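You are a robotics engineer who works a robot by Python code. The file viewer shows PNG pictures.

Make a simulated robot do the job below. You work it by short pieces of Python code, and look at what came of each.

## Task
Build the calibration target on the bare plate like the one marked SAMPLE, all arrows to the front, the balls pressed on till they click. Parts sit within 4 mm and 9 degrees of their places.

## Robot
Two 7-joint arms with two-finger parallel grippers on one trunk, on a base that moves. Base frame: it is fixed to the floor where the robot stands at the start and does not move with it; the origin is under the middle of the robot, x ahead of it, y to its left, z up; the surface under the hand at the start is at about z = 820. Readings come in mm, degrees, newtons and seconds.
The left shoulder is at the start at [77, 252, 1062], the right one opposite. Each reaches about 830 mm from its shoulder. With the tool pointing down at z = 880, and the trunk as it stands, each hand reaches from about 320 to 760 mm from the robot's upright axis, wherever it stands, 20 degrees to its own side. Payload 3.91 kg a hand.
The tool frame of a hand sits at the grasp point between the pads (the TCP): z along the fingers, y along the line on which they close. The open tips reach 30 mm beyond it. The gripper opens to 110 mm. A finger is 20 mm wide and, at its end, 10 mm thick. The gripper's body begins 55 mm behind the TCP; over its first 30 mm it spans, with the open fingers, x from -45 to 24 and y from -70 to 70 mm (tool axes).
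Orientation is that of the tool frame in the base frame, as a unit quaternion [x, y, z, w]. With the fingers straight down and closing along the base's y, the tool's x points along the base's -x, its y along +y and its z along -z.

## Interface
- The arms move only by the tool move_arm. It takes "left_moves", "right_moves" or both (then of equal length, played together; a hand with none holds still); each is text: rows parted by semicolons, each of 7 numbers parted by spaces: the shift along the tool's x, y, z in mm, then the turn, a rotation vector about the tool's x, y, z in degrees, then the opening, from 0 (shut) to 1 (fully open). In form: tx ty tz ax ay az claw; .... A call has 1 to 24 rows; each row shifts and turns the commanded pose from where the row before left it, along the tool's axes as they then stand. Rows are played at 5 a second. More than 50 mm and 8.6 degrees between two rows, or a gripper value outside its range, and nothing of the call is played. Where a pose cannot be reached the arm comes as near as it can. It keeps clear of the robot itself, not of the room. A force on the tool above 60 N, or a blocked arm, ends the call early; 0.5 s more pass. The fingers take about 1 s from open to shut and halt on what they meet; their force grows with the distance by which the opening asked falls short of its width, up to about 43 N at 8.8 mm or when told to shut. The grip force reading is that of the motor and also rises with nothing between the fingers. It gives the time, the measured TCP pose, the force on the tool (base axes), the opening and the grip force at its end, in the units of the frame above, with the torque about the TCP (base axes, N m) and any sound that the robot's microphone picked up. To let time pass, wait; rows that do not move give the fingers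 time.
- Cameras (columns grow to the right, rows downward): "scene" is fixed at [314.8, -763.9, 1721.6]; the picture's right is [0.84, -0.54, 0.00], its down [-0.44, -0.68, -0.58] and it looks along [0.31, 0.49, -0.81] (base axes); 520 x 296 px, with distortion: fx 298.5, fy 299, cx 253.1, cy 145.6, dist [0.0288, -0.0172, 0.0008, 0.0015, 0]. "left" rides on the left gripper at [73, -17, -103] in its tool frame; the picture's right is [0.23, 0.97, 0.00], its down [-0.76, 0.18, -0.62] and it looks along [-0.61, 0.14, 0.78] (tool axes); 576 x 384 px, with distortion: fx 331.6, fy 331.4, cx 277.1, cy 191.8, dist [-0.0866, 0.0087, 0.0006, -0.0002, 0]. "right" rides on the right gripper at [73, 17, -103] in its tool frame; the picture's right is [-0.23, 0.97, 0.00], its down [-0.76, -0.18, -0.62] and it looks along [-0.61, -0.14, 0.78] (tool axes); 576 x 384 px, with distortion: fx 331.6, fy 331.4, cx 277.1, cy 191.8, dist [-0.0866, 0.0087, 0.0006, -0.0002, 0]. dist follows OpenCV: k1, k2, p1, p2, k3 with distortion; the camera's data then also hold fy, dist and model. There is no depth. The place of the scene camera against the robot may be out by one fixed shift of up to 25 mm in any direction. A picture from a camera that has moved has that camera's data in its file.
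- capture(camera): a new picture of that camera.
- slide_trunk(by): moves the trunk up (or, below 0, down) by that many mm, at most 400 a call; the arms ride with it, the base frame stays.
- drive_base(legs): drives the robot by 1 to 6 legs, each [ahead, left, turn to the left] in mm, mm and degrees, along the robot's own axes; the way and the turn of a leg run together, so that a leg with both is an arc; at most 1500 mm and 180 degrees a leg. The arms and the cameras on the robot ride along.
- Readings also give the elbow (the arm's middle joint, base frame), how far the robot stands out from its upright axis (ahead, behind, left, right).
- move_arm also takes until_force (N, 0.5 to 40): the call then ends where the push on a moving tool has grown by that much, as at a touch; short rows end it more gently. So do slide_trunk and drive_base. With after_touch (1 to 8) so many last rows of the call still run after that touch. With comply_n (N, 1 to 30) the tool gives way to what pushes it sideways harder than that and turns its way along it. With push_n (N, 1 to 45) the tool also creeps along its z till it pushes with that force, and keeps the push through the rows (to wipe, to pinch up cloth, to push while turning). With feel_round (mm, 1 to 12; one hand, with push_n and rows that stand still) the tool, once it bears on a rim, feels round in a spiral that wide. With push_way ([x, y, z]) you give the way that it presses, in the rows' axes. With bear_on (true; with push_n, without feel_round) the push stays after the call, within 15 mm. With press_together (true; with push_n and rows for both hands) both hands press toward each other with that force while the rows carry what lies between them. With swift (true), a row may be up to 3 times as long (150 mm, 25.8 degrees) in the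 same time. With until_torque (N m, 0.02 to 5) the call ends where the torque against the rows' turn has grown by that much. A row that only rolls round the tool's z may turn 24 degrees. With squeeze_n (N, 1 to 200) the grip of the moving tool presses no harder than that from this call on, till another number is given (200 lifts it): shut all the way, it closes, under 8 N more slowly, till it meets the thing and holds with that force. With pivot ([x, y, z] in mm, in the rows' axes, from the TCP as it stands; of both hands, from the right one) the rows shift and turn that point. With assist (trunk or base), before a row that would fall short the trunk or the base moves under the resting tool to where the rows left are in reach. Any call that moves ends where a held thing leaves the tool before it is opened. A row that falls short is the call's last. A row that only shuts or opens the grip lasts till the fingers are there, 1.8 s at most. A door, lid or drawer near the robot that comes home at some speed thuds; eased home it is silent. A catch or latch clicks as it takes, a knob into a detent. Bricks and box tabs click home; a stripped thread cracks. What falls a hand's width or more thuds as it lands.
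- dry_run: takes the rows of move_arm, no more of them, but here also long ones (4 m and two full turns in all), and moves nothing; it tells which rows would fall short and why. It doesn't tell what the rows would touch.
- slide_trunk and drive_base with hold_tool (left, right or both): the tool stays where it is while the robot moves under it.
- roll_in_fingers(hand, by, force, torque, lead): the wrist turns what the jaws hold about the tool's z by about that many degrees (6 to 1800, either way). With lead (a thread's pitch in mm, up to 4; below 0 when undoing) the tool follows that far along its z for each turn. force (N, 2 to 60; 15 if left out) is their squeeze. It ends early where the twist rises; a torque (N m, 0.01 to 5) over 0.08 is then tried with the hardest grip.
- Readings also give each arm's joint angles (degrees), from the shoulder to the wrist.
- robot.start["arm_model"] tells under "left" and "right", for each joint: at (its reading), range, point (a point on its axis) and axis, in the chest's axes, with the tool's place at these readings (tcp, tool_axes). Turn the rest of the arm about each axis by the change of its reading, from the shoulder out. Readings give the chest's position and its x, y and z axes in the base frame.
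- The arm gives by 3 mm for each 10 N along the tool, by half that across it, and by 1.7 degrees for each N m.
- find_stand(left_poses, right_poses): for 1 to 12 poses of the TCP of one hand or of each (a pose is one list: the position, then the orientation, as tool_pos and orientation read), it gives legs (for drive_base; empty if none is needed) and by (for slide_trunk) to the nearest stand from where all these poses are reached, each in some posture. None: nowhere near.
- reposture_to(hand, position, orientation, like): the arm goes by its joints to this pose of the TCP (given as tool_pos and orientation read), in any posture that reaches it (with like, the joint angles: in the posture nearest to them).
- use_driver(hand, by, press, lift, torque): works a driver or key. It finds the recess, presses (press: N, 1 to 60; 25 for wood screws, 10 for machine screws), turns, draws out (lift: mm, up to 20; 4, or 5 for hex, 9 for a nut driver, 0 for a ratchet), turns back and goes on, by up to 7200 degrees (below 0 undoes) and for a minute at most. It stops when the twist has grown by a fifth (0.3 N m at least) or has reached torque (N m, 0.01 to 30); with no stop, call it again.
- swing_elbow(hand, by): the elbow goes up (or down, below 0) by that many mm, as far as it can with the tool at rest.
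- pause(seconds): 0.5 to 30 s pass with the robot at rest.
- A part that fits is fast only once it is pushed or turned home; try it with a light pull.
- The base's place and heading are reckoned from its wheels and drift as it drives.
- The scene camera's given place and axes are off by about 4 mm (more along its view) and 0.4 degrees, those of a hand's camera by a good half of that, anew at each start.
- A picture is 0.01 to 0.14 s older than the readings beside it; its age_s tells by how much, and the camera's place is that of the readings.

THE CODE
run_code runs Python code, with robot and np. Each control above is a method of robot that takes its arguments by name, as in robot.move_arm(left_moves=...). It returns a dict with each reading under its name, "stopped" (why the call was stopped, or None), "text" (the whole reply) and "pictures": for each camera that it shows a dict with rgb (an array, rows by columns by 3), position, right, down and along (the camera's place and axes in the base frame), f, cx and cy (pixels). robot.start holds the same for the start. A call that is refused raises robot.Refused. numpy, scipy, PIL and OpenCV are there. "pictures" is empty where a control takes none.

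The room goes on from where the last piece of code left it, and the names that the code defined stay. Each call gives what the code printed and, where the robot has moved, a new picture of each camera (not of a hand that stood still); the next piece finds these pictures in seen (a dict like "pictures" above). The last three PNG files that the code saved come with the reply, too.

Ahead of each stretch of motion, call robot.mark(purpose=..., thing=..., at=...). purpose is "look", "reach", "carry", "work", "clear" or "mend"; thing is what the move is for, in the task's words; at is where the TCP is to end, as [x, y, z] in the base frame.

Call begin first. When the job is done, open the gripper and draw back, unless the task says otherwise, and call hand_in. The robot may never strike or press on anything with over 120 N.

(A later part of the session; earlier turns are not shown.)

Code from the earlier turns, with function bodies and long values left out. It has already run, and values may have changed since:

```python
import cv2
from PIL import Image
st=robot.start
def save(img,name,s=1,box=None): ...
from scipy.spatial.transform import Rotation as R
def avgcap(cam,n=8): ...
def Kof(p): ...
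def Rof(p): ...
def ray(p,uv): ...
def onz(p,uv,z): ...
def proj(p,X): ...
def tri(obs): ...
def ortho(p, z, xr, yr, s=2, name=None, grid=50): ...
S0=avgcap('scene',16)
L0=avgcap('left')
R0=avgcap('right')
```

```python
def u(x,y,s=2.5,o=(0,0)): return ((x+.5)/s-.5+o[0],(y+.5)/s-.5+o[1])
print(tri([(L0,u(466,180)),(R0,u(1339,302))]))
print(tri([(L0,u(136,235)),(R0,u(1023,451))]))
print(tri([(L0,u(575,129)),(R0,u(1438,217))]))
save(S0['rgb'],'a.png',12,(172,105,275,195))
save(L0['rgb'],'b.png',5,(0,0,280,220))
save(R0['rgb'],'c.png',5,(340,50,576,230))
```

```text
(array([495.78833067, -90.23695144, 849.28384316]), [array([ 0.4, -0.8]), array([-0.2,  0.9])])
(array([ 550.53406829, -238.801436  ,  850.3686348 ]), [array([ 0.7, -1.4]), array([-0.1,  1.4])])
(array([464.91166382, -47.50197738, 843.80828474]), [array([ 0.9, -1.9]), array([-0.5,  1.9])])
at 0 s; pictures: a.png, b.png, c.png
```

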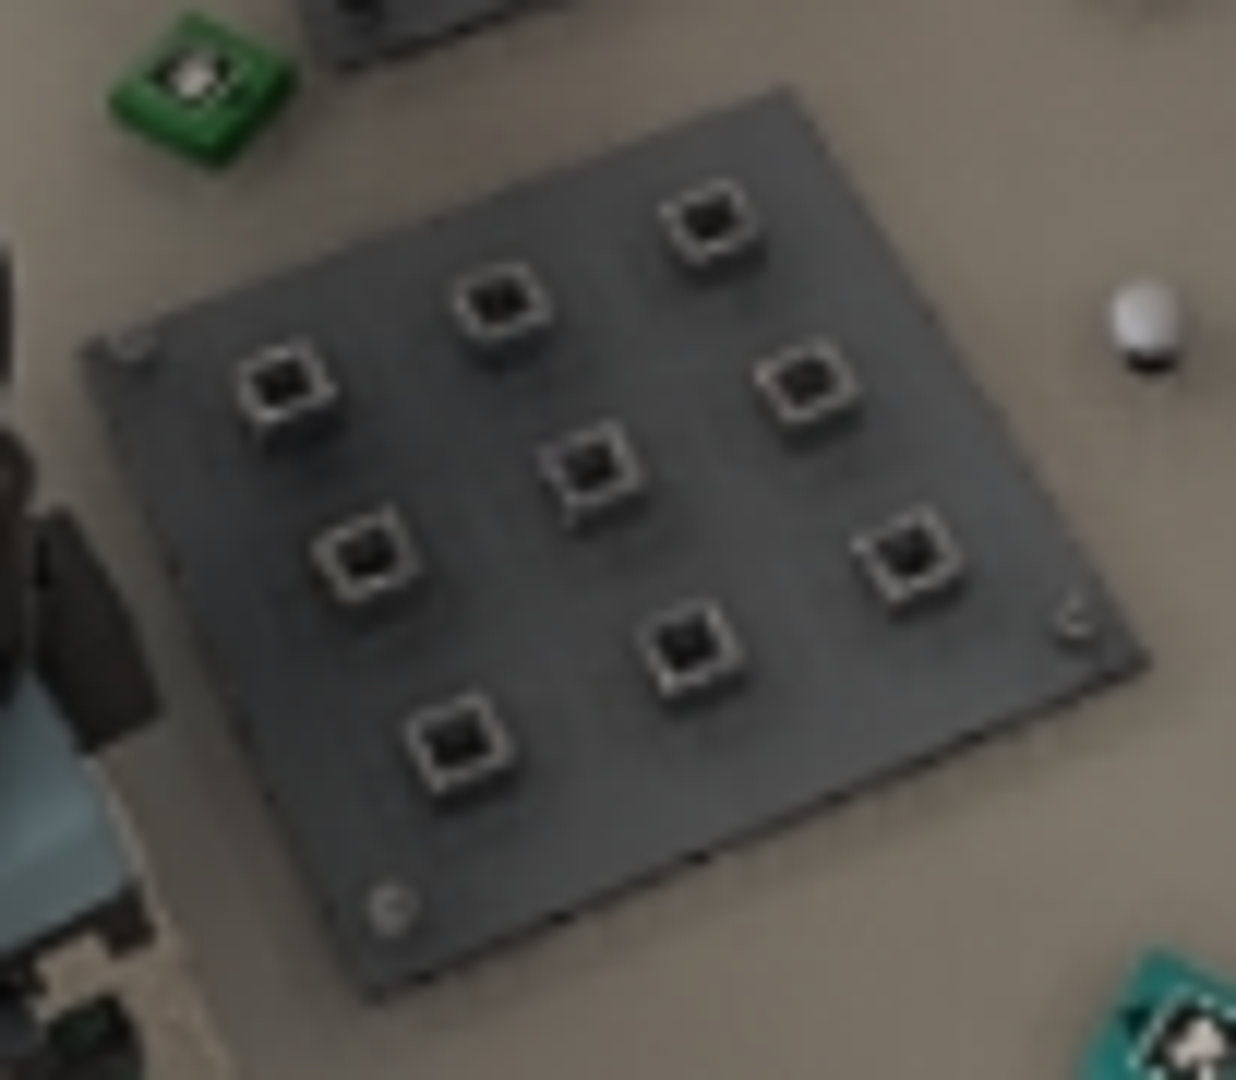

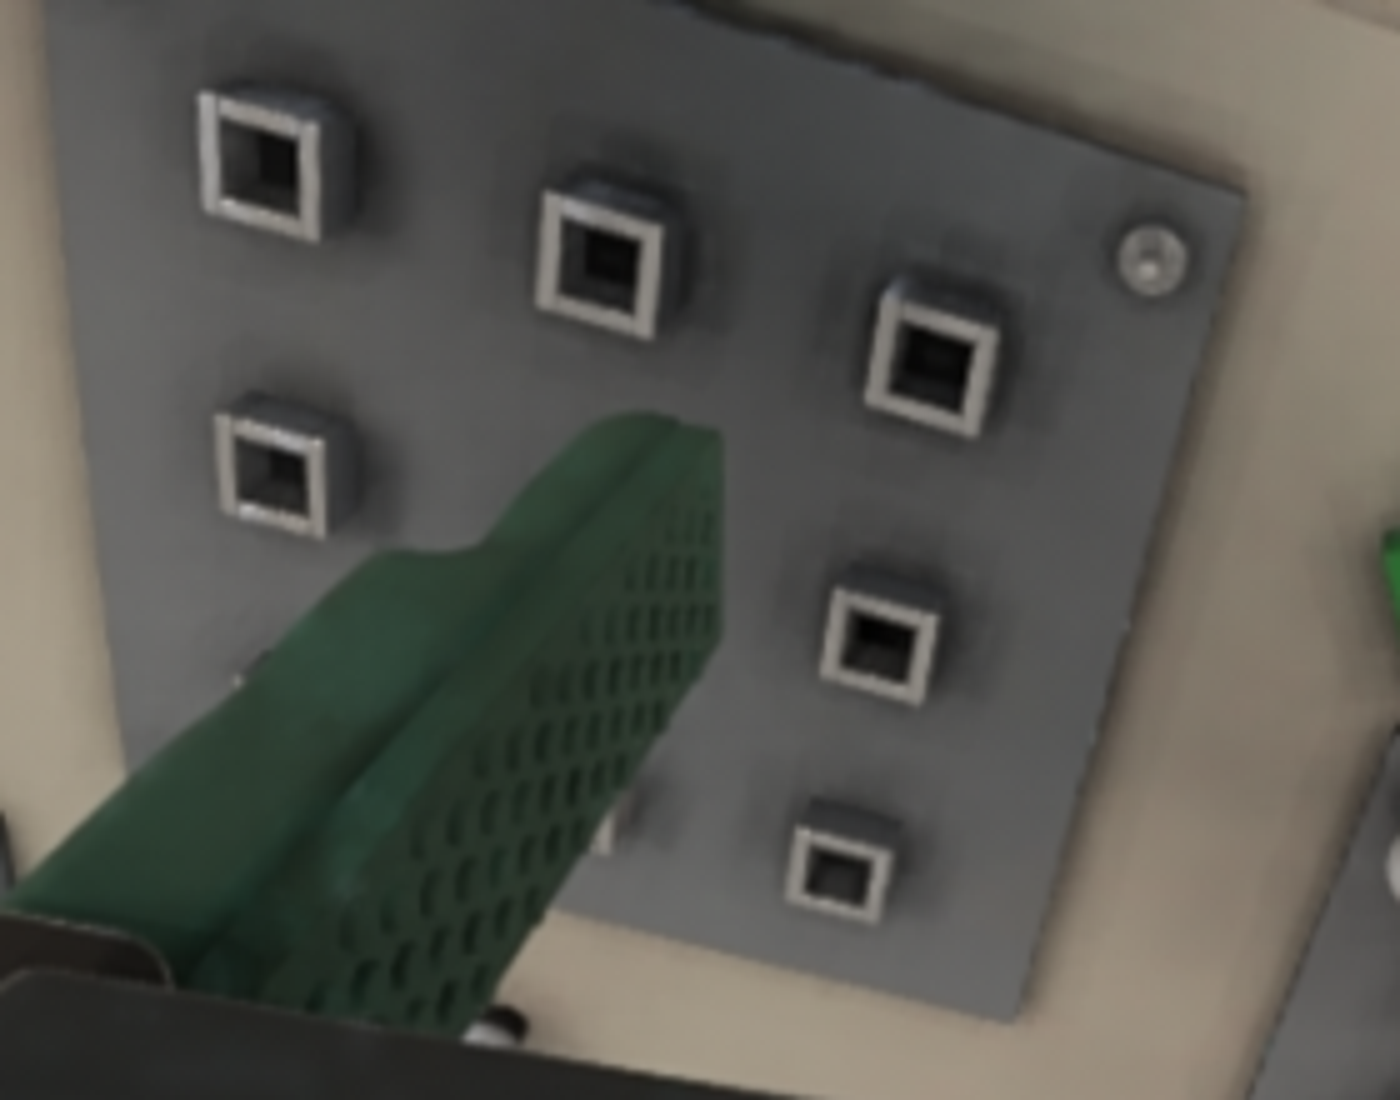

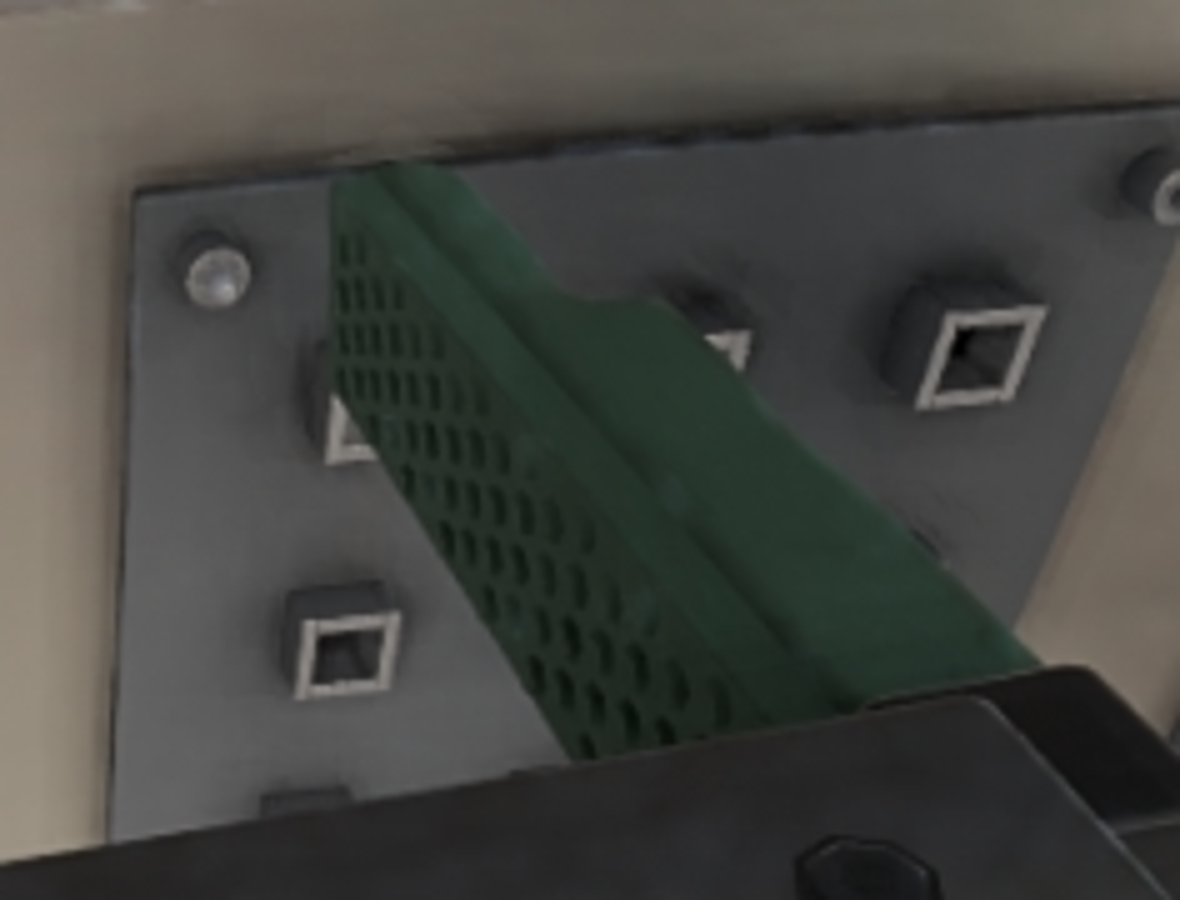

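```python
from scipy.optimize import least_squares
def adj(p,dt,dr):
    q=dict(p); q['position']=p['position']+np.array(dt); M=R.from_rotvec(np.radians(dr)).as_matrix()
    for k in('right','down','along'): q[k]=M@p[k]
    return q
def rot2(a): 
    a=np.radians(a); return np.array([[np.cos(a),-np.sin(a)],[np.sin(a),np.cos(a)]])
IDX={'FL':(-1,1),'FM':(-1,0),'FR':(-1,-1),'ML':(0,1),'MM':(0,0),'MR':(0,-1),'BL':(1,1),'BM':(1,0),'BR':(1,-1)}
oS={k:u(*v,12,(172,105)) for k,v in dict(FL=(286,388),ML=(501,304),BL=(711,222),FM=(366,558),MM=(594,468),BM=(807,383),FR=(459,746),MR=(689,648),BR=(909,555)).items()}
oL={k:u(*v,5) for k,v in dict(FR=(261,167),FM=(601,264),FL=(932,363),MR=(272,476),ML=(879,646),BL=(839,874)).items()}
oR={k:u(*v,5,(340,50)) for k,v in dict(FL=(980,357),MR=(348,655)).items()}
sS={k:u(*v,12,(172,105)) for k,v in dict(FL=(130,345),FR=(390,905),BR=(1075,622)).items()}
sL={'FL':u(1152,260,5)}; sR={'FR':u(217,277,5,(340,50))}
# plate corners (top)
cS={k:u(*v,12,(172,105)) for k,v in dict(FL=(75,345),FR=(368,998),BR=(1153,655),BL=(787,85)).items()}
cL={'FL':u(1245,195,5),'BL':u(1018,1024,5)}; cR={'FR':u(134,196,5,(340,50))}
def res(v):
    c=v[:2];th,z,pit,sp,sz,cp,cz=v[2:9]
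    cams=[adj(S0,v[9:12],v[12:15]),adj(L0,v[15:18],v[18:21]),adj(R0,v[21:24],v[24:27])]
    r=[]
    for cam,oo,ss,cc in zip(cams,(oS,oL,oR),(sS,sL,sR),(cS,cL,cR)):
        for o,pp,zz,w in((oo,pit,z,.25),(ss,sp,sz,.5),(cc,cp,cz,.6)):
            for k,uv in o.items():
                r+=list((proj(cam,np.r_[c+rot2(th)@np.array(IDX[k])*pp,zz])-uv)/w)
    r+=list(v[9:12]/14)+list(v[12:15]/.3)+list(v[15:18]/1.5)+list(v[18:21]/.2)+list(v[21:24]/1.5)+list(v[24:27]/.2)
    return np.array(r)
f=least_squares(res,np.r_[560,-165,-5.5,849,72,107,843,125,830,np.zeros(18)])
np.set_printoptions(precision=2,suppress=True,linewidth=160)
print(f.x[:9],f.x[9:15],f.x[15:21],f.x[21:],np.sqrt(np.mean(f.fun**2)))
S0c=adj(S0,f.x[9:12],f.x[12:15]); SADJ=f.x[9:15].copy(); L0c=adj(L0,f.x[15:18],f.x[18:21]); R0c=adj(R0,f.x[21:24],f.x[24:27])
print('orange',tri([(S0c,u(235,1058,11,(260,135))),(R0c,u(476,546))]))
print('green',tri([(S0c,u(195,77,12,(172,105))),(L0c,u(752,305))]))
print('sample orange',tri([(S0c,u(617,803,11,(150,15))),(L0c,u(766,534))]))
print('sample teal',tri([(S0c,u(543,683,11,(150,15))),(L0c,u(886,565))]))
print('sample pink',tri([(S0c,u(468,519,11,(150,15))),(L0c,u(1012,623))]))
print('sample ball',tri([(S0c,u(561,945,11,(150,15))),(L0c,u(718,433))]))
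ortho(S0c,843,(380,950),(-680,330),1.5,'a.png')
```

```text
[ 564.35 -167.97   -5.8   845.33   71.97  110.54  844.31  125.77  829.26] [ 5.61 -2.78  4.3  -0.27  0.11 -0.1 ] [ 0.05 -0.07 -1.21  0.2  -0.07  0.31] [-0.11  0.11  1.16 -0.27 -0.17 -0.26] 1.2019129508538533
orange (array([ 562.26, -545.26,  835.61]), [array([-0.1,  0.3]), array([0.4, 0.5])])
green (array([533.46,  50.15, 835.78]), [array([-0.1,  0.1]), array([-0. ,  0.4])])
sample orange (array([637.74,  84.8 , 881.  ]), [array([-0. ,  0.1]), array([0. , 0.2])])
sample teal (array([642.79, 154.22, 883.49]), [array([-0. ,  0.1]), array([0.1, 0.3])])
sample pink (array([651.81, 229.11, 903.76]), [array([0. , 0.3]), array([0.4, 0.7])])
sample ball (array([593.11,  47.74, 863.53]), [array([-0.1,  0.2]), array([0.1, 0.7])])
at 0 s; pictures: a.png
```

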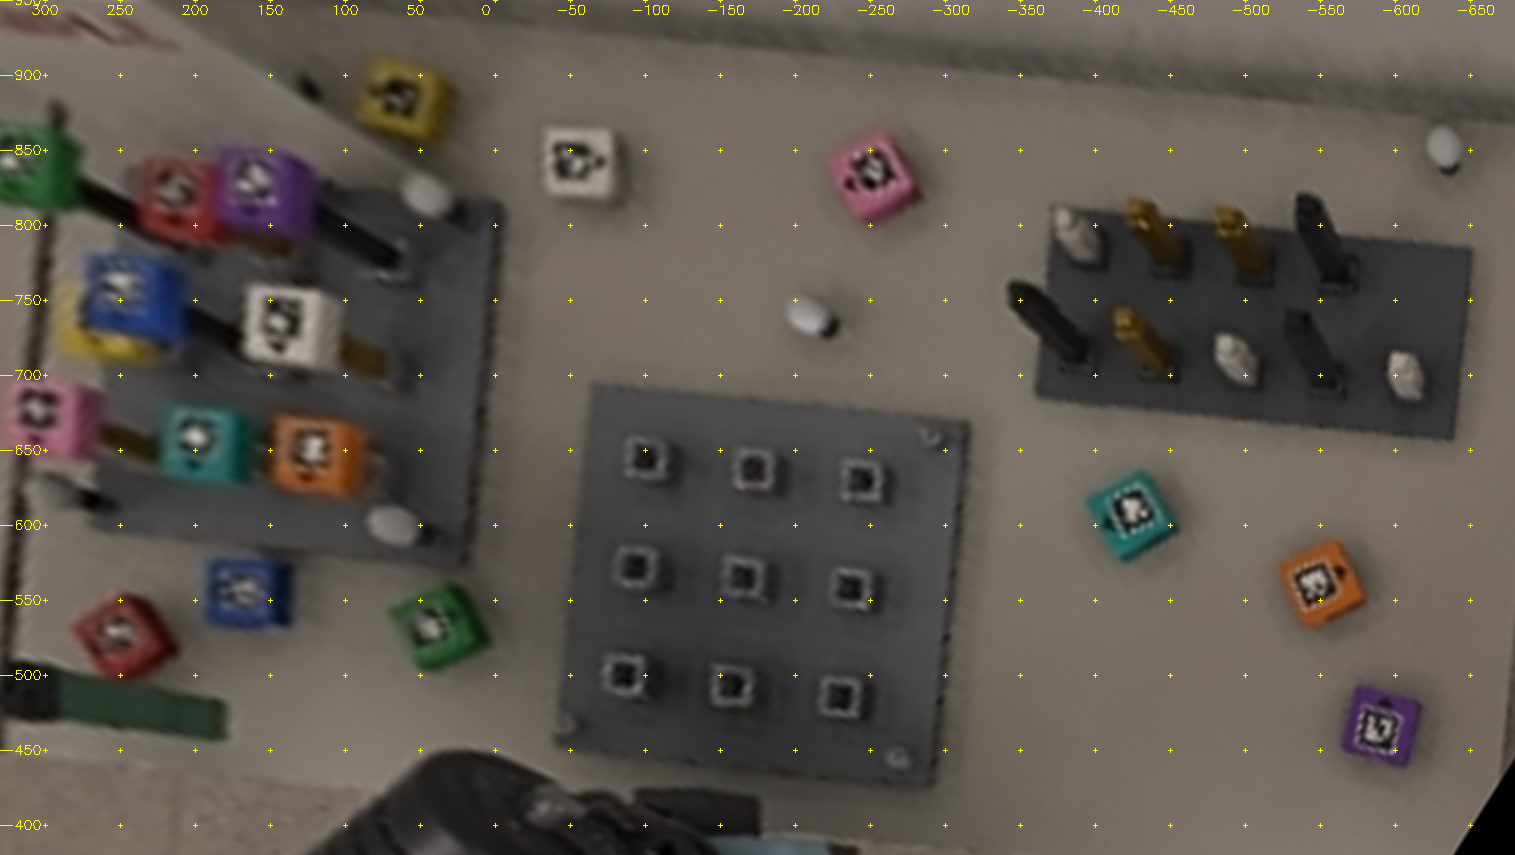

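```python
save(S0['rgb'],'a.png',5,(0,0,260,296))
def Rdown(yaw,tilt=0):
    # yaw 0: fingers close along y, camera toward the robot; tilt>0 leans the fingertips forward
    return R.from_euler('z',yaw,degrees=True)*R.from_euler('y',-tilt,degrees=True)*R.from_quat([0,1,0,0])
def pose(p,yaw,tilt=0): return list(map(float,p))+list(map(float,Rdown(yaw,tilt).as_quat()))
tests={
'rack+plate':dict(right_poses=[pose((790,-392,885),-6),pose((770,-560,930),-6),pose((700,-610,885),-6),pose((500,-89,885),-6),pose((643,-104,990),-6),pose((485,-232,885),-6),pose((790,-392,990),-6)]),
'ballR':dict(right_poses=[pose((845,-635,865),-6),pose((443,-267,880),-6)]),
'ballL':dict(left_poses=[pose((885,125,865),-6),pose((465,-47,880),-6)]),
'ballL2':dict(left_poses=[pose((885,125,865),-6),pose((885,125,1020),-6),pose((465,-47,880),-6)]),
}
for k,v in tests.items():
    r=robot.find_stand(**v); print(k,r['text'] if r else r)
```

```text
rack+plate legs: [[225.0, -150.0, 0.0]]
by: 100.0
ballR legs: [[225.0, -300.0, 0.0], [0.0, 0.0, 15.0]]
by: 100.0
ballL legs: [[225.0, 0.0, 0.0], [0.0, 0.0, -15.0]]
by: 0.0
ballL2 legs: [[225.0, 75.0, 0.0], [0.0, 0.0, -30.0]]
by: 0.0
at 0 s; pictures: scene, a.png
```

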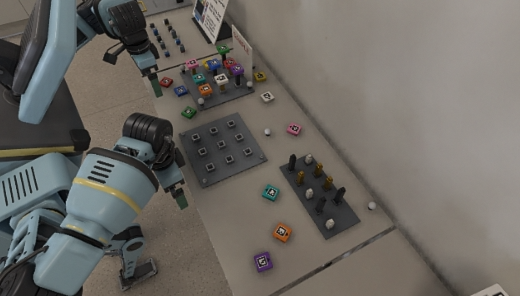

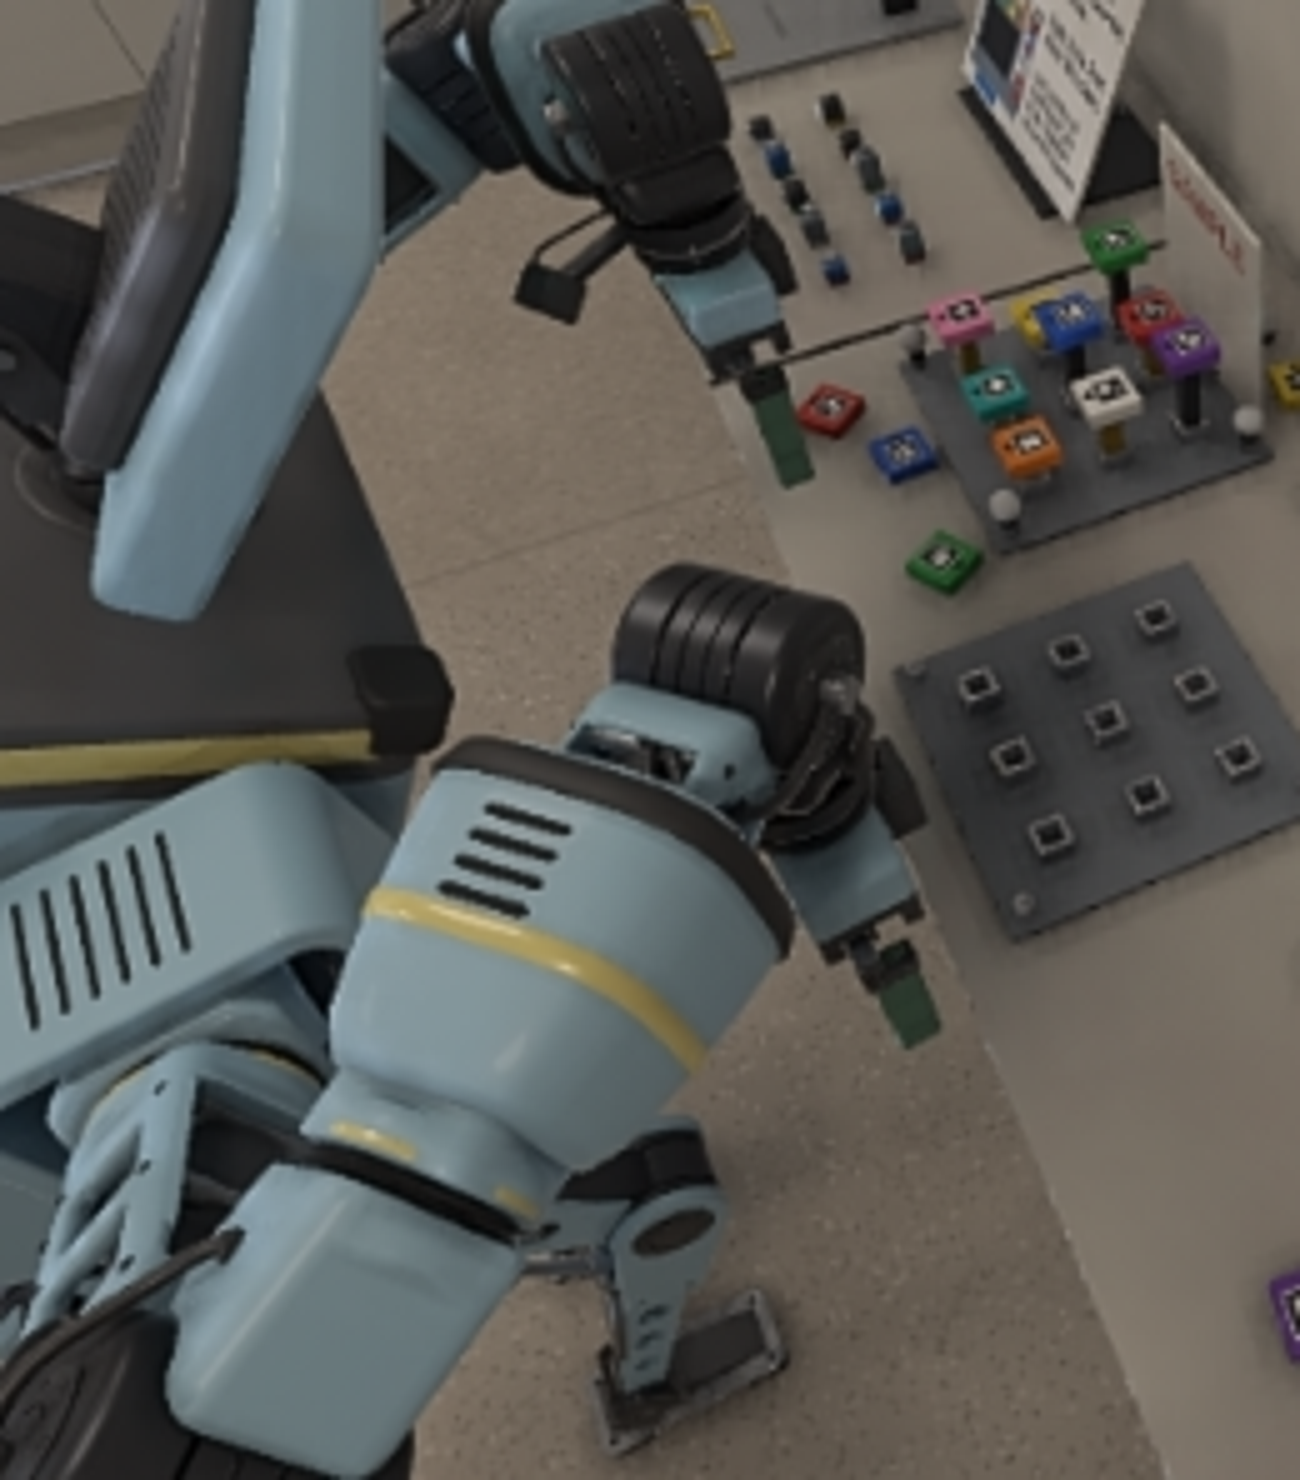

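```python
for nm,pt in dict(foot_a=(615,1450),foot_b=(785,1360),foot_c=(760,1295),knee=(670,1230),basecorner=(440,720),base2=(325,390)).items():
    print(nm,[onz(S0c,u(*pt,5),z).round(0) for z in (0,200,300,500,1000,1100)])
save(S0['rgb'],'a.png',10,(60,190,180,296))
save(np.clip(R0['f32']*1.5,0,255).astype(np.uint8),'b.png',2.5)
```

```text
foot_a [array([ -94., -143.,    0.]), array([ -46., -215.,  200.]), array([ -22., -251.,  300.]), array([  26., -323.,  500.]), array([ 146., -504., 1000.]), array([ 170., -540., 1100.])]
foot_b [array([  90., -155.,    0.]), array([ 116., -226.,  200.]), array([ 130., -262.,  300.]), array([ 156., -333.,  500.]), array([ 223., -510., 1000.]), array([ 237., -545., 1100.])]
foot_c [array([ 92., -76.,   0.]), array([ 118., -156.,  200.]), array([ 132., -196.,  300.]), array([ 158., -276.,  500.]), array([ 224., -476., 1000.]), array([ 237., -516., 1100.])]
knee [array([32., 47.,  0.]), array([ 65., -47., 200.]), array([ 82., -94., 300.]), array([ 116., -189.,  500.]), array([ 199., -424., 1000.]), array([ 216., -472., 1100.])]
basecorner [array([  3., 916.,   0.]), array([ 39., 721., 200.]), array([ 58., 624., 300.]), array([ 95., 429., 500.]), array([ 187.,  -59., 1000.]), array([ 205., -156., 1100.])]
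base2 [array([  25., 1712.,    0.]), array([  59., 1425.,  200.]), array([  76., 1281.,  300.]), array([110., 994., 500.]), array([ 196.,  276., 1000.]), array([ 213.,  132., 1100.])]
at 0 s; pictures: a.png, b.png
```

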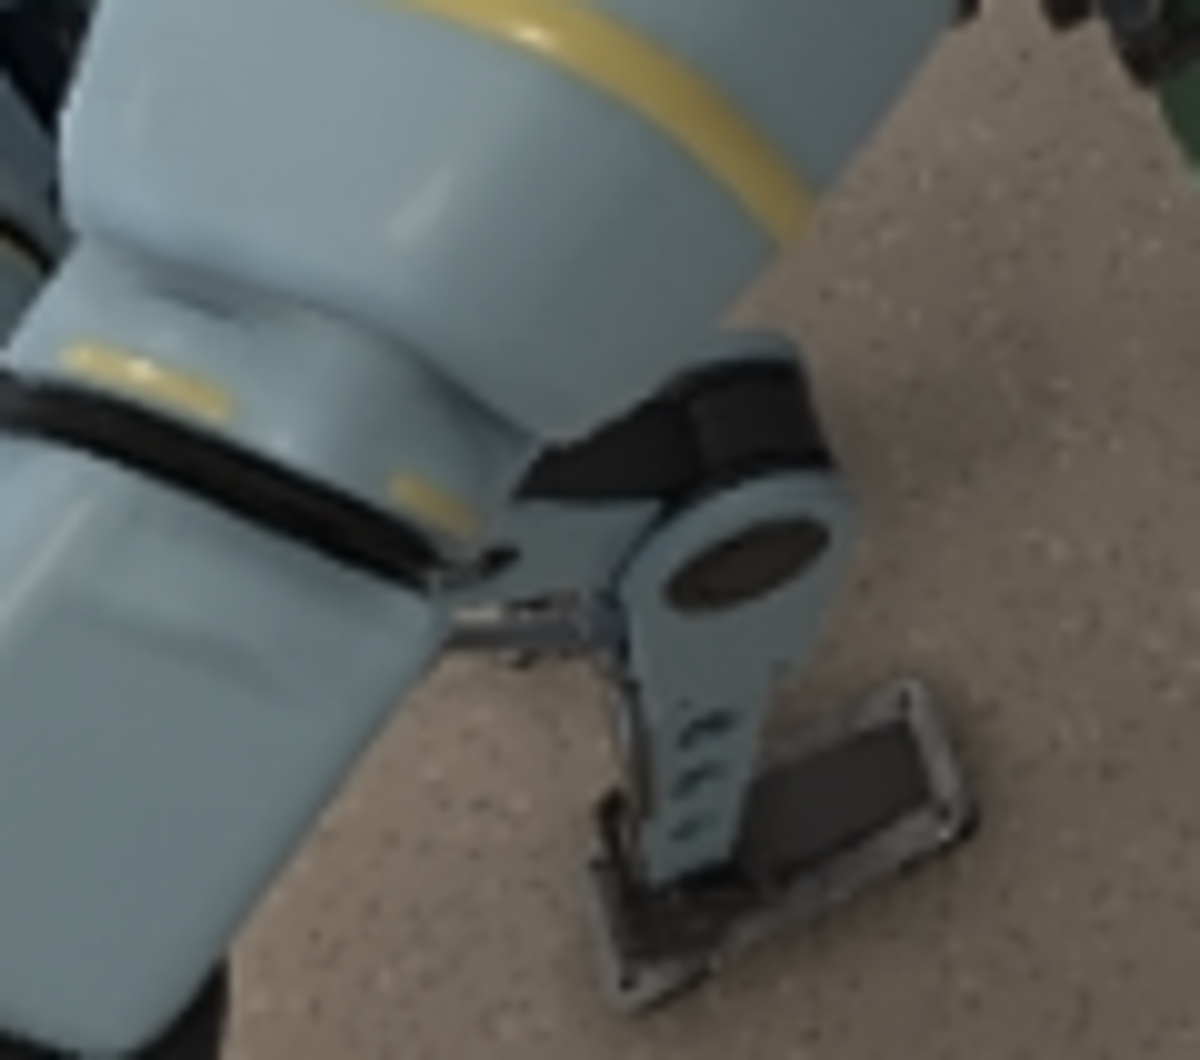

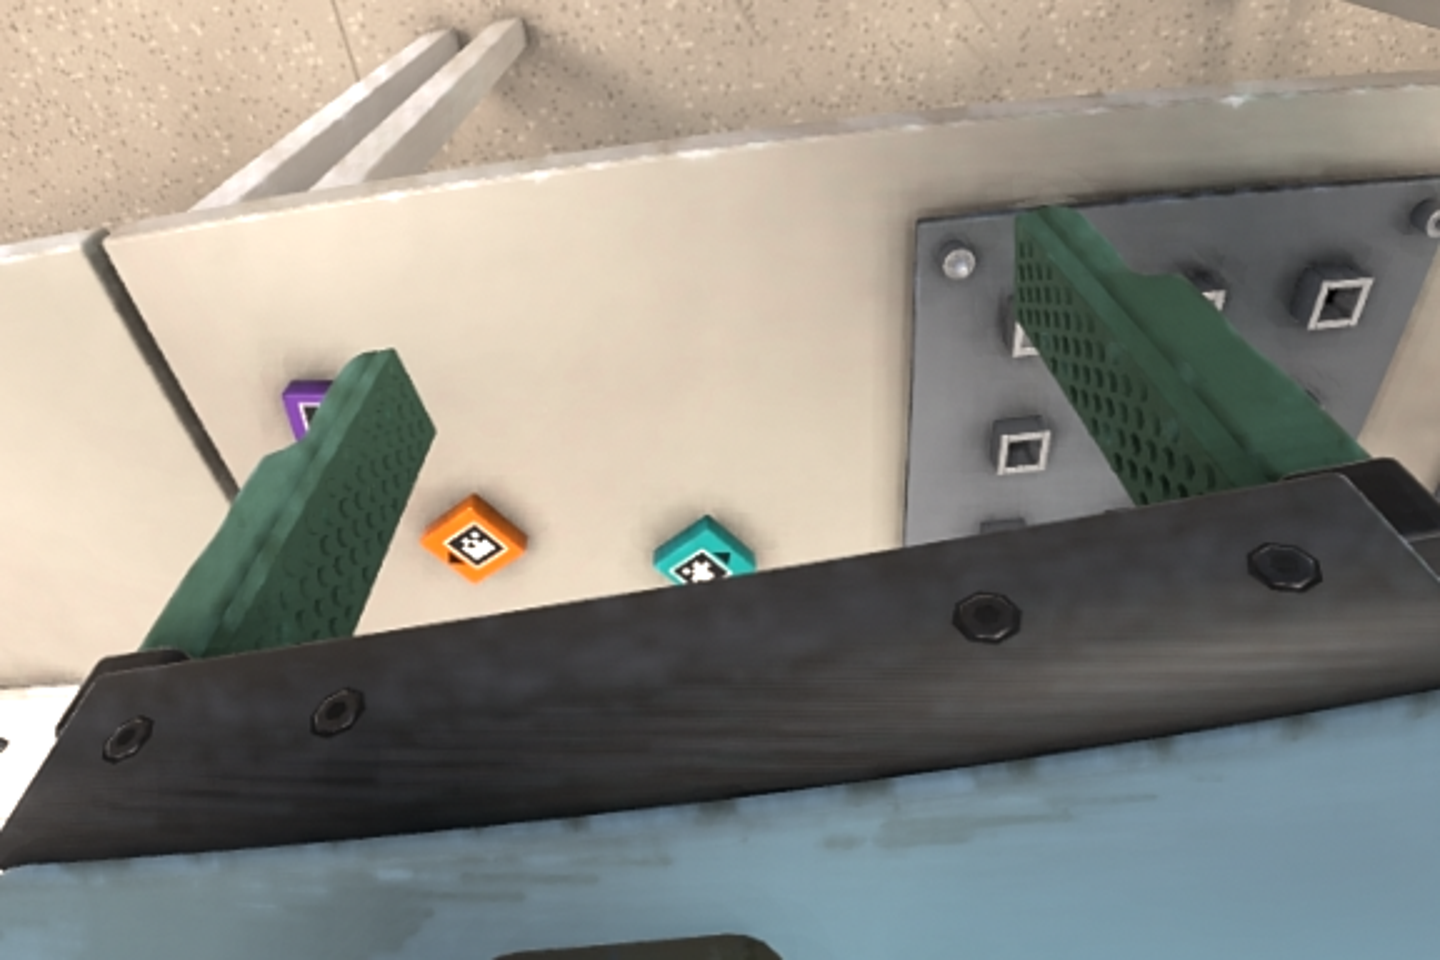

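```python
last=dict(st)
def cur(h,r=None):
    r=r or last
    return np.array(r[h+'_tool_pos'],float),R.from_quat(r[h+'_orientation'])
def rowsfrom(p,Q,wps):
    out=[]
    for (p1,Q1,g) in wps:
        t=Q.inv().apply(np.array(p1,float)-p); a=np.degrees((Q.inv()*Q1).as_rotvec())
        out.append(list(t)+list(a)+[g]); p,Q=np.array(p1,float),Q1
    return out
def txt(rows): return '; '.join(' '.join('%.3f'%x for x in r) for r in rows)
def dry(h,wps):
    p,Q=cur(h); r=robot.dry_run(**{h+'_moves':txt(rowsfrom(p,Q,wps))}); return r
r=dry('right',[((400,-250,950),Rdown(0),.4),((300,-100,900),Rdown(0),.4),((250,-100,890),Rdown(0),.4)])
print(r.keys()); print(r['text'])
r=dry('right',[((500,-400,950),Rdown(0),.4),((640,-480,900),Rdown(0),.4),((660,-490,865),Rdown(0),.4),((700,-490,865),Rdown(0),.4)])
print(r['text'])
r=dry('left',[((500,250,1050),Rdown(0),.4),((685,272,1020),Rdown(0),.4),((685,272,865),Rdown(0),.4),((710,272,865),Rdown(0),.4),((730,272,865),Rdown(0),.4)])
print(r['text'])
```

```text
dict_keys(['stopped', 'text', 'right hand would fall short', 'pictures'])
right hand would fall short: row 2, 3 (row 2: joint 2 at its end (1 is at the shoulder); short by 11.0 mm and 0.0 degrees; the last pose is in reach with the trunk moved by 100.0 mm; with assist the robot looks for a place from which the rows are in reach)
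right hand would fall short: row 4 (row 4: joint 2 at its end (1 is at the shoulder); short by 34.0 mm and 0.0 degrees; no clear posture reaches the last pose from here; it does with the base 100.0 mm ahead and 0.0 to the left; it does with the tool turned by [0.0, -30.0, 0.0] degrees about the base axes; with assist the robot looks for a place from which the rows are in reach)
left hand would fall short: row 5 (row 5: joint 7 at its end (1 is at the shoulder); short by 11.0 mm and 0.0 degrees; the last pose is in reach with the trunk moved by -100.0 mm; with assist the robot looks for a place from which the rows are in reach)
at 0 s; pictures: scene
```

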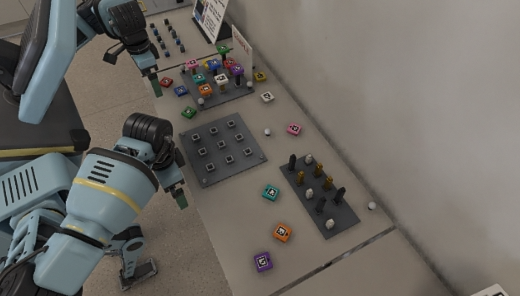

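```python
AM=st['arm_model']
print(st['chest axes'],st['chest position'])
def rodr(a,t):
    K=np.array([[0,-a[2],a[1]],[a[2],0,-a[0]],[-a[1],a[0],0]]); return np.eye(3)+np.sin(t)*K+(1-np.cos(t))*K@K
def fk(h,q,full=False):
    m=AM[h]; Rm=np.eye(3); t=np.zeros(3); pts=[];axs=[]
    for i in range(7):
        a=np.array(m['axis'][i]); a=a/np.linalg.norm(a); p=np.array(m['point'][i])
        pts.append(Rm@p+t); axs.append(Rm@a)
        Ri=rodr(a,np.radians(q[i]-m['at'][i])); t=t+Rm@(p-Ri@p); Rm=Rm@Ri
    P_=Rm@np.array(m['tcp'])+t; T=Rm@np.array(m['tool_axes']).T
    return (P_,T,np.array(pts),np.array(axs)) if full else (P_,T)
C0=(np.array(st['chest position']),np.array(st['chest axes']).T)
for h in('left','right'):
    p,T,pts,_=fk(h,st[h+'_joint angles'],True); print(C0[0]+C0[1]@p,C0[1]@T, C0[0]+pts@C0[1].T)
def ik(h,p,Q,q0,C=C0,it=80,center=0.02):
    pc=C[1].T@(np.array(p)-C[0]); Tc=C[1].T@Q.as_matrix(); q=np.array(q0,float); rg=np.array(AM[h]['range']); mid=rg.mean(1); half=(rg[:,1]-rg[:,0])/2
    for k in range(it):
        P_,T,pts,ax=fk(h,q,True)
        e=np.r_[pc-P_,300*R.from_matrix(Tc@T.T).as_rotvec()]
        J=np.r_[np.cross(ax,P_-pts).T,300*ax.T]
        n=np.linalg.norm(e)
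        if n>60: e*=60/n
        free=np.ones(7)
        for _ in range(3):
            Jf=J*free; Ji=Jf.T@np.linalg.inv(Jf@Jf.T+100*np.eye(6))
            g=-((q-mid)/half)**5*(center if k<it-15 else 0)*10
            dq=np.degrees(Ji@e+free*((np.eye(7)-Ji@Jf)@g))
            bad=((q+dq<rg[:,0])|(q+dq>rg[:,1]))&(free>0)
            if not bad.any(): break
            free[bad]=0
        q=np.clip(q+dq,rg[:,0],rg[:,1])
    P_,T,pts,ax=fk(h,q,True)
    return q,np.linalg.norm(np.r_[pc-P_,300*R.from_matrix(Tc@T.T).as_rotvec()]),C[0]+C[1]@pts[3]
rng=np.random.default_rng(0)
for h,p in(('right',(450,-150,890)),('left',(450,150,890))):
    rg=np.array(AM[h]['range'])
    print(h,'from start',ik(h,p,Rdown(0),st[h+'_joint angles']))
    for i in range(12):
        q,e,el=ik(h,p,Rdown(0),rng.uniform(rg[:,0],rg[:,1]),it=150)
        if e<1: print(q.round(0),el.round(0))
```

```text
[[0.8457, 0.0, -0.5337], [0.0, 1.0, 0.0], [0.5337, 0.0, 0.8457]] [60.5, 0.5, 1073.5]
[ 432.37   -4.96 1102.73] [[-1. -0.  0.]
 [-0.  1. -0.]
 [-0. -0. -1.]] [[  77.41  182.5  1062.83]
 [  77.41  252.5  1062.83]
 [ 171.07  268.45 1093.36]
 [ 391.08  277.63 1175.19]
 [ 423.45  190.54 1219.11]
 [ 432.29   -4.73 1292.8 ]
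 [ 432.34   -4.77 1237.79]]
[ 342.92 -362.06 1079.61] [[-1. -0.  0.]
 [-0.  1.  0.]
 [-0.  0. -1.]] [[  77.41 -181.5  1062.83]
 [  77.41 -251.5  1062.83]
 [  73.54 -339.04 1110.73]
 [  91.57 -537.96 1234.37]
 [ 181.62 -494.52 1258.17]
 [ 342.78 -362.09 1269.66]
 [ 342.81 -362.06 1214.64]]
right from start (array([-34.93, 143.4 ,  66.09, 116.91, 102.3 , -73.41,  74.68]), np.float64(1.806389874379865e-13), array([ 343.49, -427.92, 1161.64]))
[ -34.  144.   65.  117.  -77.   72. -106.] [ 343. -426. 1166.]
[ 128.   40.  -93.  117.  -86.   88. -103.] [ 351. -442. 1088.]
[ -34.  144.   65.  117.  -77.   72. -106.] [ 343. -426. 1166.]
[-35. 143.  66. 117. 102. -73.  75.] [ 343. -428. 1162.]
[ 128.   40.  -93.  117.  -86.   88. -103.] [ 351. -442. 1088.]
left from start (array([ 127.82,   39.77,  -93.43,  116.86,  -86.11,   88.19, -103.1 ]), np.float64(8.424685474983509e-14), array([ 351.24,  442.36, 1087.7 ]))
[126.  40. -92. 117.  93. -89.  77.] [ 352.  443. 1081.]
[126.  40. -92. 117.  93. -89.  77.] [ 352.  443. 1081.]
[126.  40. -92. 117.  93. -89.  77.] [ 352.  443. 1081.]
[126.  40. -92. 117.  93. -89.  77.] [ 352.  443. 1081.]
[ 128.   40.  -93.  117.  -86.   88. -103.] [ 351.  442. 1088.]
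[-35. 144.  66. 117. 102. -73.  75.] [ 344.  428. 1161.]
at 0 s; pictures: none, as the robot has not moved
```

```python
def ok(h,wps):
    r=dry(h,wps); k=[v for kk,v in r.items() if 'short' in kk]
    return k[0] if k else r['text']
for y in(150,50,-50,-150):
    wps=[((450,y,1000),Rdown(0),.4)]+[((x,y,880),Rdown(0),.4) for x in(400,350,320,300,280,260,240,220)]
    print(y,ok('left',wps)[:260])
for y in(150,50,-50,-150):
    wps=[((450,y,1000),Rdown(0),.4)]+[((x,y,990),Rdown(0),.4) for x in(400,350,320,300,280,260,240,220)]
    print('hi',y,ok('left',wps)[:260])
for y in(450,350,250,100,0,-100):
    wps=[((500,y,1000),Rdown(0),.4)]+[((x,y,860),Rdown(0),.4) for x in(560,580,600,620,640,660,680,700,720)]
    print('far',y,ok('left',wps)[:160])
```

```text
150 row 5, 6, 7, 8, 9 (row 5: joint 4 at its end (1 is at the shoulder); short by 11.0 mm and 0.0 degrees; the last pose is in reach with the trunk moved by 150.0 mm; with assist the robot looks for a place from which the rows are in reach)
50 row 8, 9 (row 8: the arm would meet the robot's body; short by 8.0 mm and 0.0 degrees; the last pose is in reach with the trunk moved by 50.0 mm; with assist the robot looks for a place from which the rows are in reach)
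-50 row 8, 9 (row 8: the arm would meet the robot's body; short by 8.0 mm and 0.0 degrees; the last pose is in reach with the trunk moved by 50.0 mm; with assist the robot looks for a place from which the rows are in reach)
-150 row 1, 7, 8, 9 (row 1: the arm would meet the robot's body; short by 21.0 mm and 0.0 degrees; the last pose is in reach with the trunk moved by 100.0 mm; with assist the robot looks for a place from which the rows are in reach)
hi 150 row 5, 6, 7, 8, 9 (row 5: the arm would meet the robot's body; short by 18.0 mm and 0.0 degrees; the last pose is in reach with the trunk moved by -250.0 mm; with assist the robot looks for a place from which the rows are in reach)
hi 50 row 5, 6, 7, 8, 9 (row 5: the arm would meet the robot's body; short by 17.0 mm and 0.0 degrees; the last pose is in reach with the trunk moved by 150.0 mm; with assist the robot looks for a place from which the rows are in reach)
hi -50 row 5, 6, 7, 8, 9 (row 5: the arm would meet the robot's body; short by 17.0 mm and 0.0 degrees; the last pose is in reach with the trunk moved by 150.0 mm; with assist the robot looks for a place from which the rows are in reach)
hi -150 row 1, 2, 3, 4, 5, 6, 7, 8, 9 (row 1: the arm would meet the robot's body; short by 21.0 mm and 0.0 degrees; the last pose is in reach with the trunk moved by 150.0 mm; with assist the robot looks for a place from which the rows are in reach)
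far 450 row 7, 8, 9, 10 (row 7: joint 7 at its end (1 is at the shoulder); short by 11.0 mm and 0.0 degrees; no clear posture reaches the last pose from here; it does w
far 350 row 10 (row 10: joint 7 at its end (1 is at the shoulder); short by 18.0 mm and 0.0 degrees; the last pose is in reach with the trunk moved by -50.0 mm; with as
far 250 every row is in reach
far 100 row 10 (row 10: the arm is stretched; short by 18.0 mm and 0.0 degrees; no clear posture reaches the last pose from here; it does with the base 100.0 mm ahead a
far 0 row 8, 9, 10 (row 8: the arm would meet the robot's body; short by 14.0 mm and 0.0 degrees; no clear posture reaches the last pose from here; it does with the b
far -100 row 4, 5, 6, 7, 8, 9, 10 (row 4: the arm would meet the robot's body; short by 14.0 mm and 0.0 degrees; no clear posture reaches the last pose from here; it doe
at 0 s; pictures: scene
```

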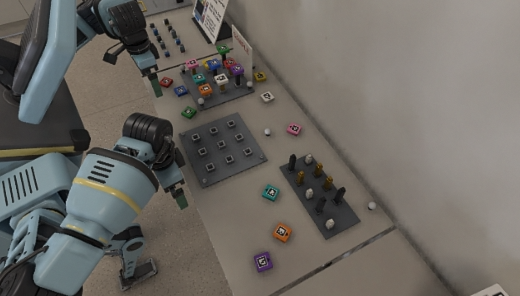

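```python
o=(150,15)
for nm,pt in dict(TR=(1120,372),TL=(908,100),edge_low=(1122,700),ledge=(915,372),ballbase=(1141,578),pFR=(555,1052),pBR=(1155,842),pFL=(330,640)).items():
    print(nm,[onz(S0c,u(*pt,11,o),z).round(0) for z in (822,828,900,940,960,980)])
save(np.clip(S0['f32']*1.6,0,255).astype(np.uint8),'a.png',20,(220,15,290,90))
# wall foot
for pt in[(250,52),(300,112),(350,176),(390,222)]: print(pt,onz(S0c,pt,820))
save(np.clip(S0['f32']*1.6,0,255).astype(np.uint8),'b.png',5,(220,0,520,296))
```

```text
TR [array([970., 266., 822.]), array([966., 259., 828.]), array([914., 177., 900.]), array([885., 131., 940.]), array([871., 108., 960.]), array([856.,  85., 980.])]
TL [array([995., 493., 822.]), array([990., 484., 828.]), array([937., 384., 900.]), array([907., 328., 940.]), array([892., 300., 960.]), array([877., 273., 980.])]
edge_low [array([859.,  88., 822.]), array([855.,  82., 828.]), array([812.,  14., 900.]), array([788., -24., 940.]), array([776., -42., 960.]), array([765., -61., 980.])]
ledge [array([894., 314., 822.]), array([890., 307., 828.]), array([845., 221., 900.]), array([819., 173., 940.]), array([807., 149., 960.]), array([794., 125., 980.])]
ballbase [array([905., 146., 822.]), array([901., 140., 828.]), array([854.,  67., 900.]), array([828.,  27., 940.]), array([816.,   7., 960.]), array([803., -13., 980.])]
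pFR [array([581.,  40., 822.]), array([579.,  35., 828.]), array([558., -29., 900.]), array([547., -65., 940.]), array([541., -83., 960.]), array([ 535., -101.,  980.])]
pBR [array([826.,  13., 822.]), array([823.,   8., 828.]), array([783., -54., 900.]), array([760., -89., 940.]), array([ 749., -106.,  960.]), array([ 738., -123.,  980.])]
pFL [array([605., 292., 822.]), array([603., 285., 828.]), array([580., 200., 900.]), array([568., 153., 940.]), array([561., 130., 960.]), array([555., 107., 980.])]
(250, 52) [951.21 248.05 820.  ]
(300, 112) [ 918.11 -184.32  820.  ]
(350, 176) [ 881.88 -511.82  820.  ]
(390, 222) [ 872.02 -700.26  820.  ]
at 0 s; pictures: a.png, b.png
```

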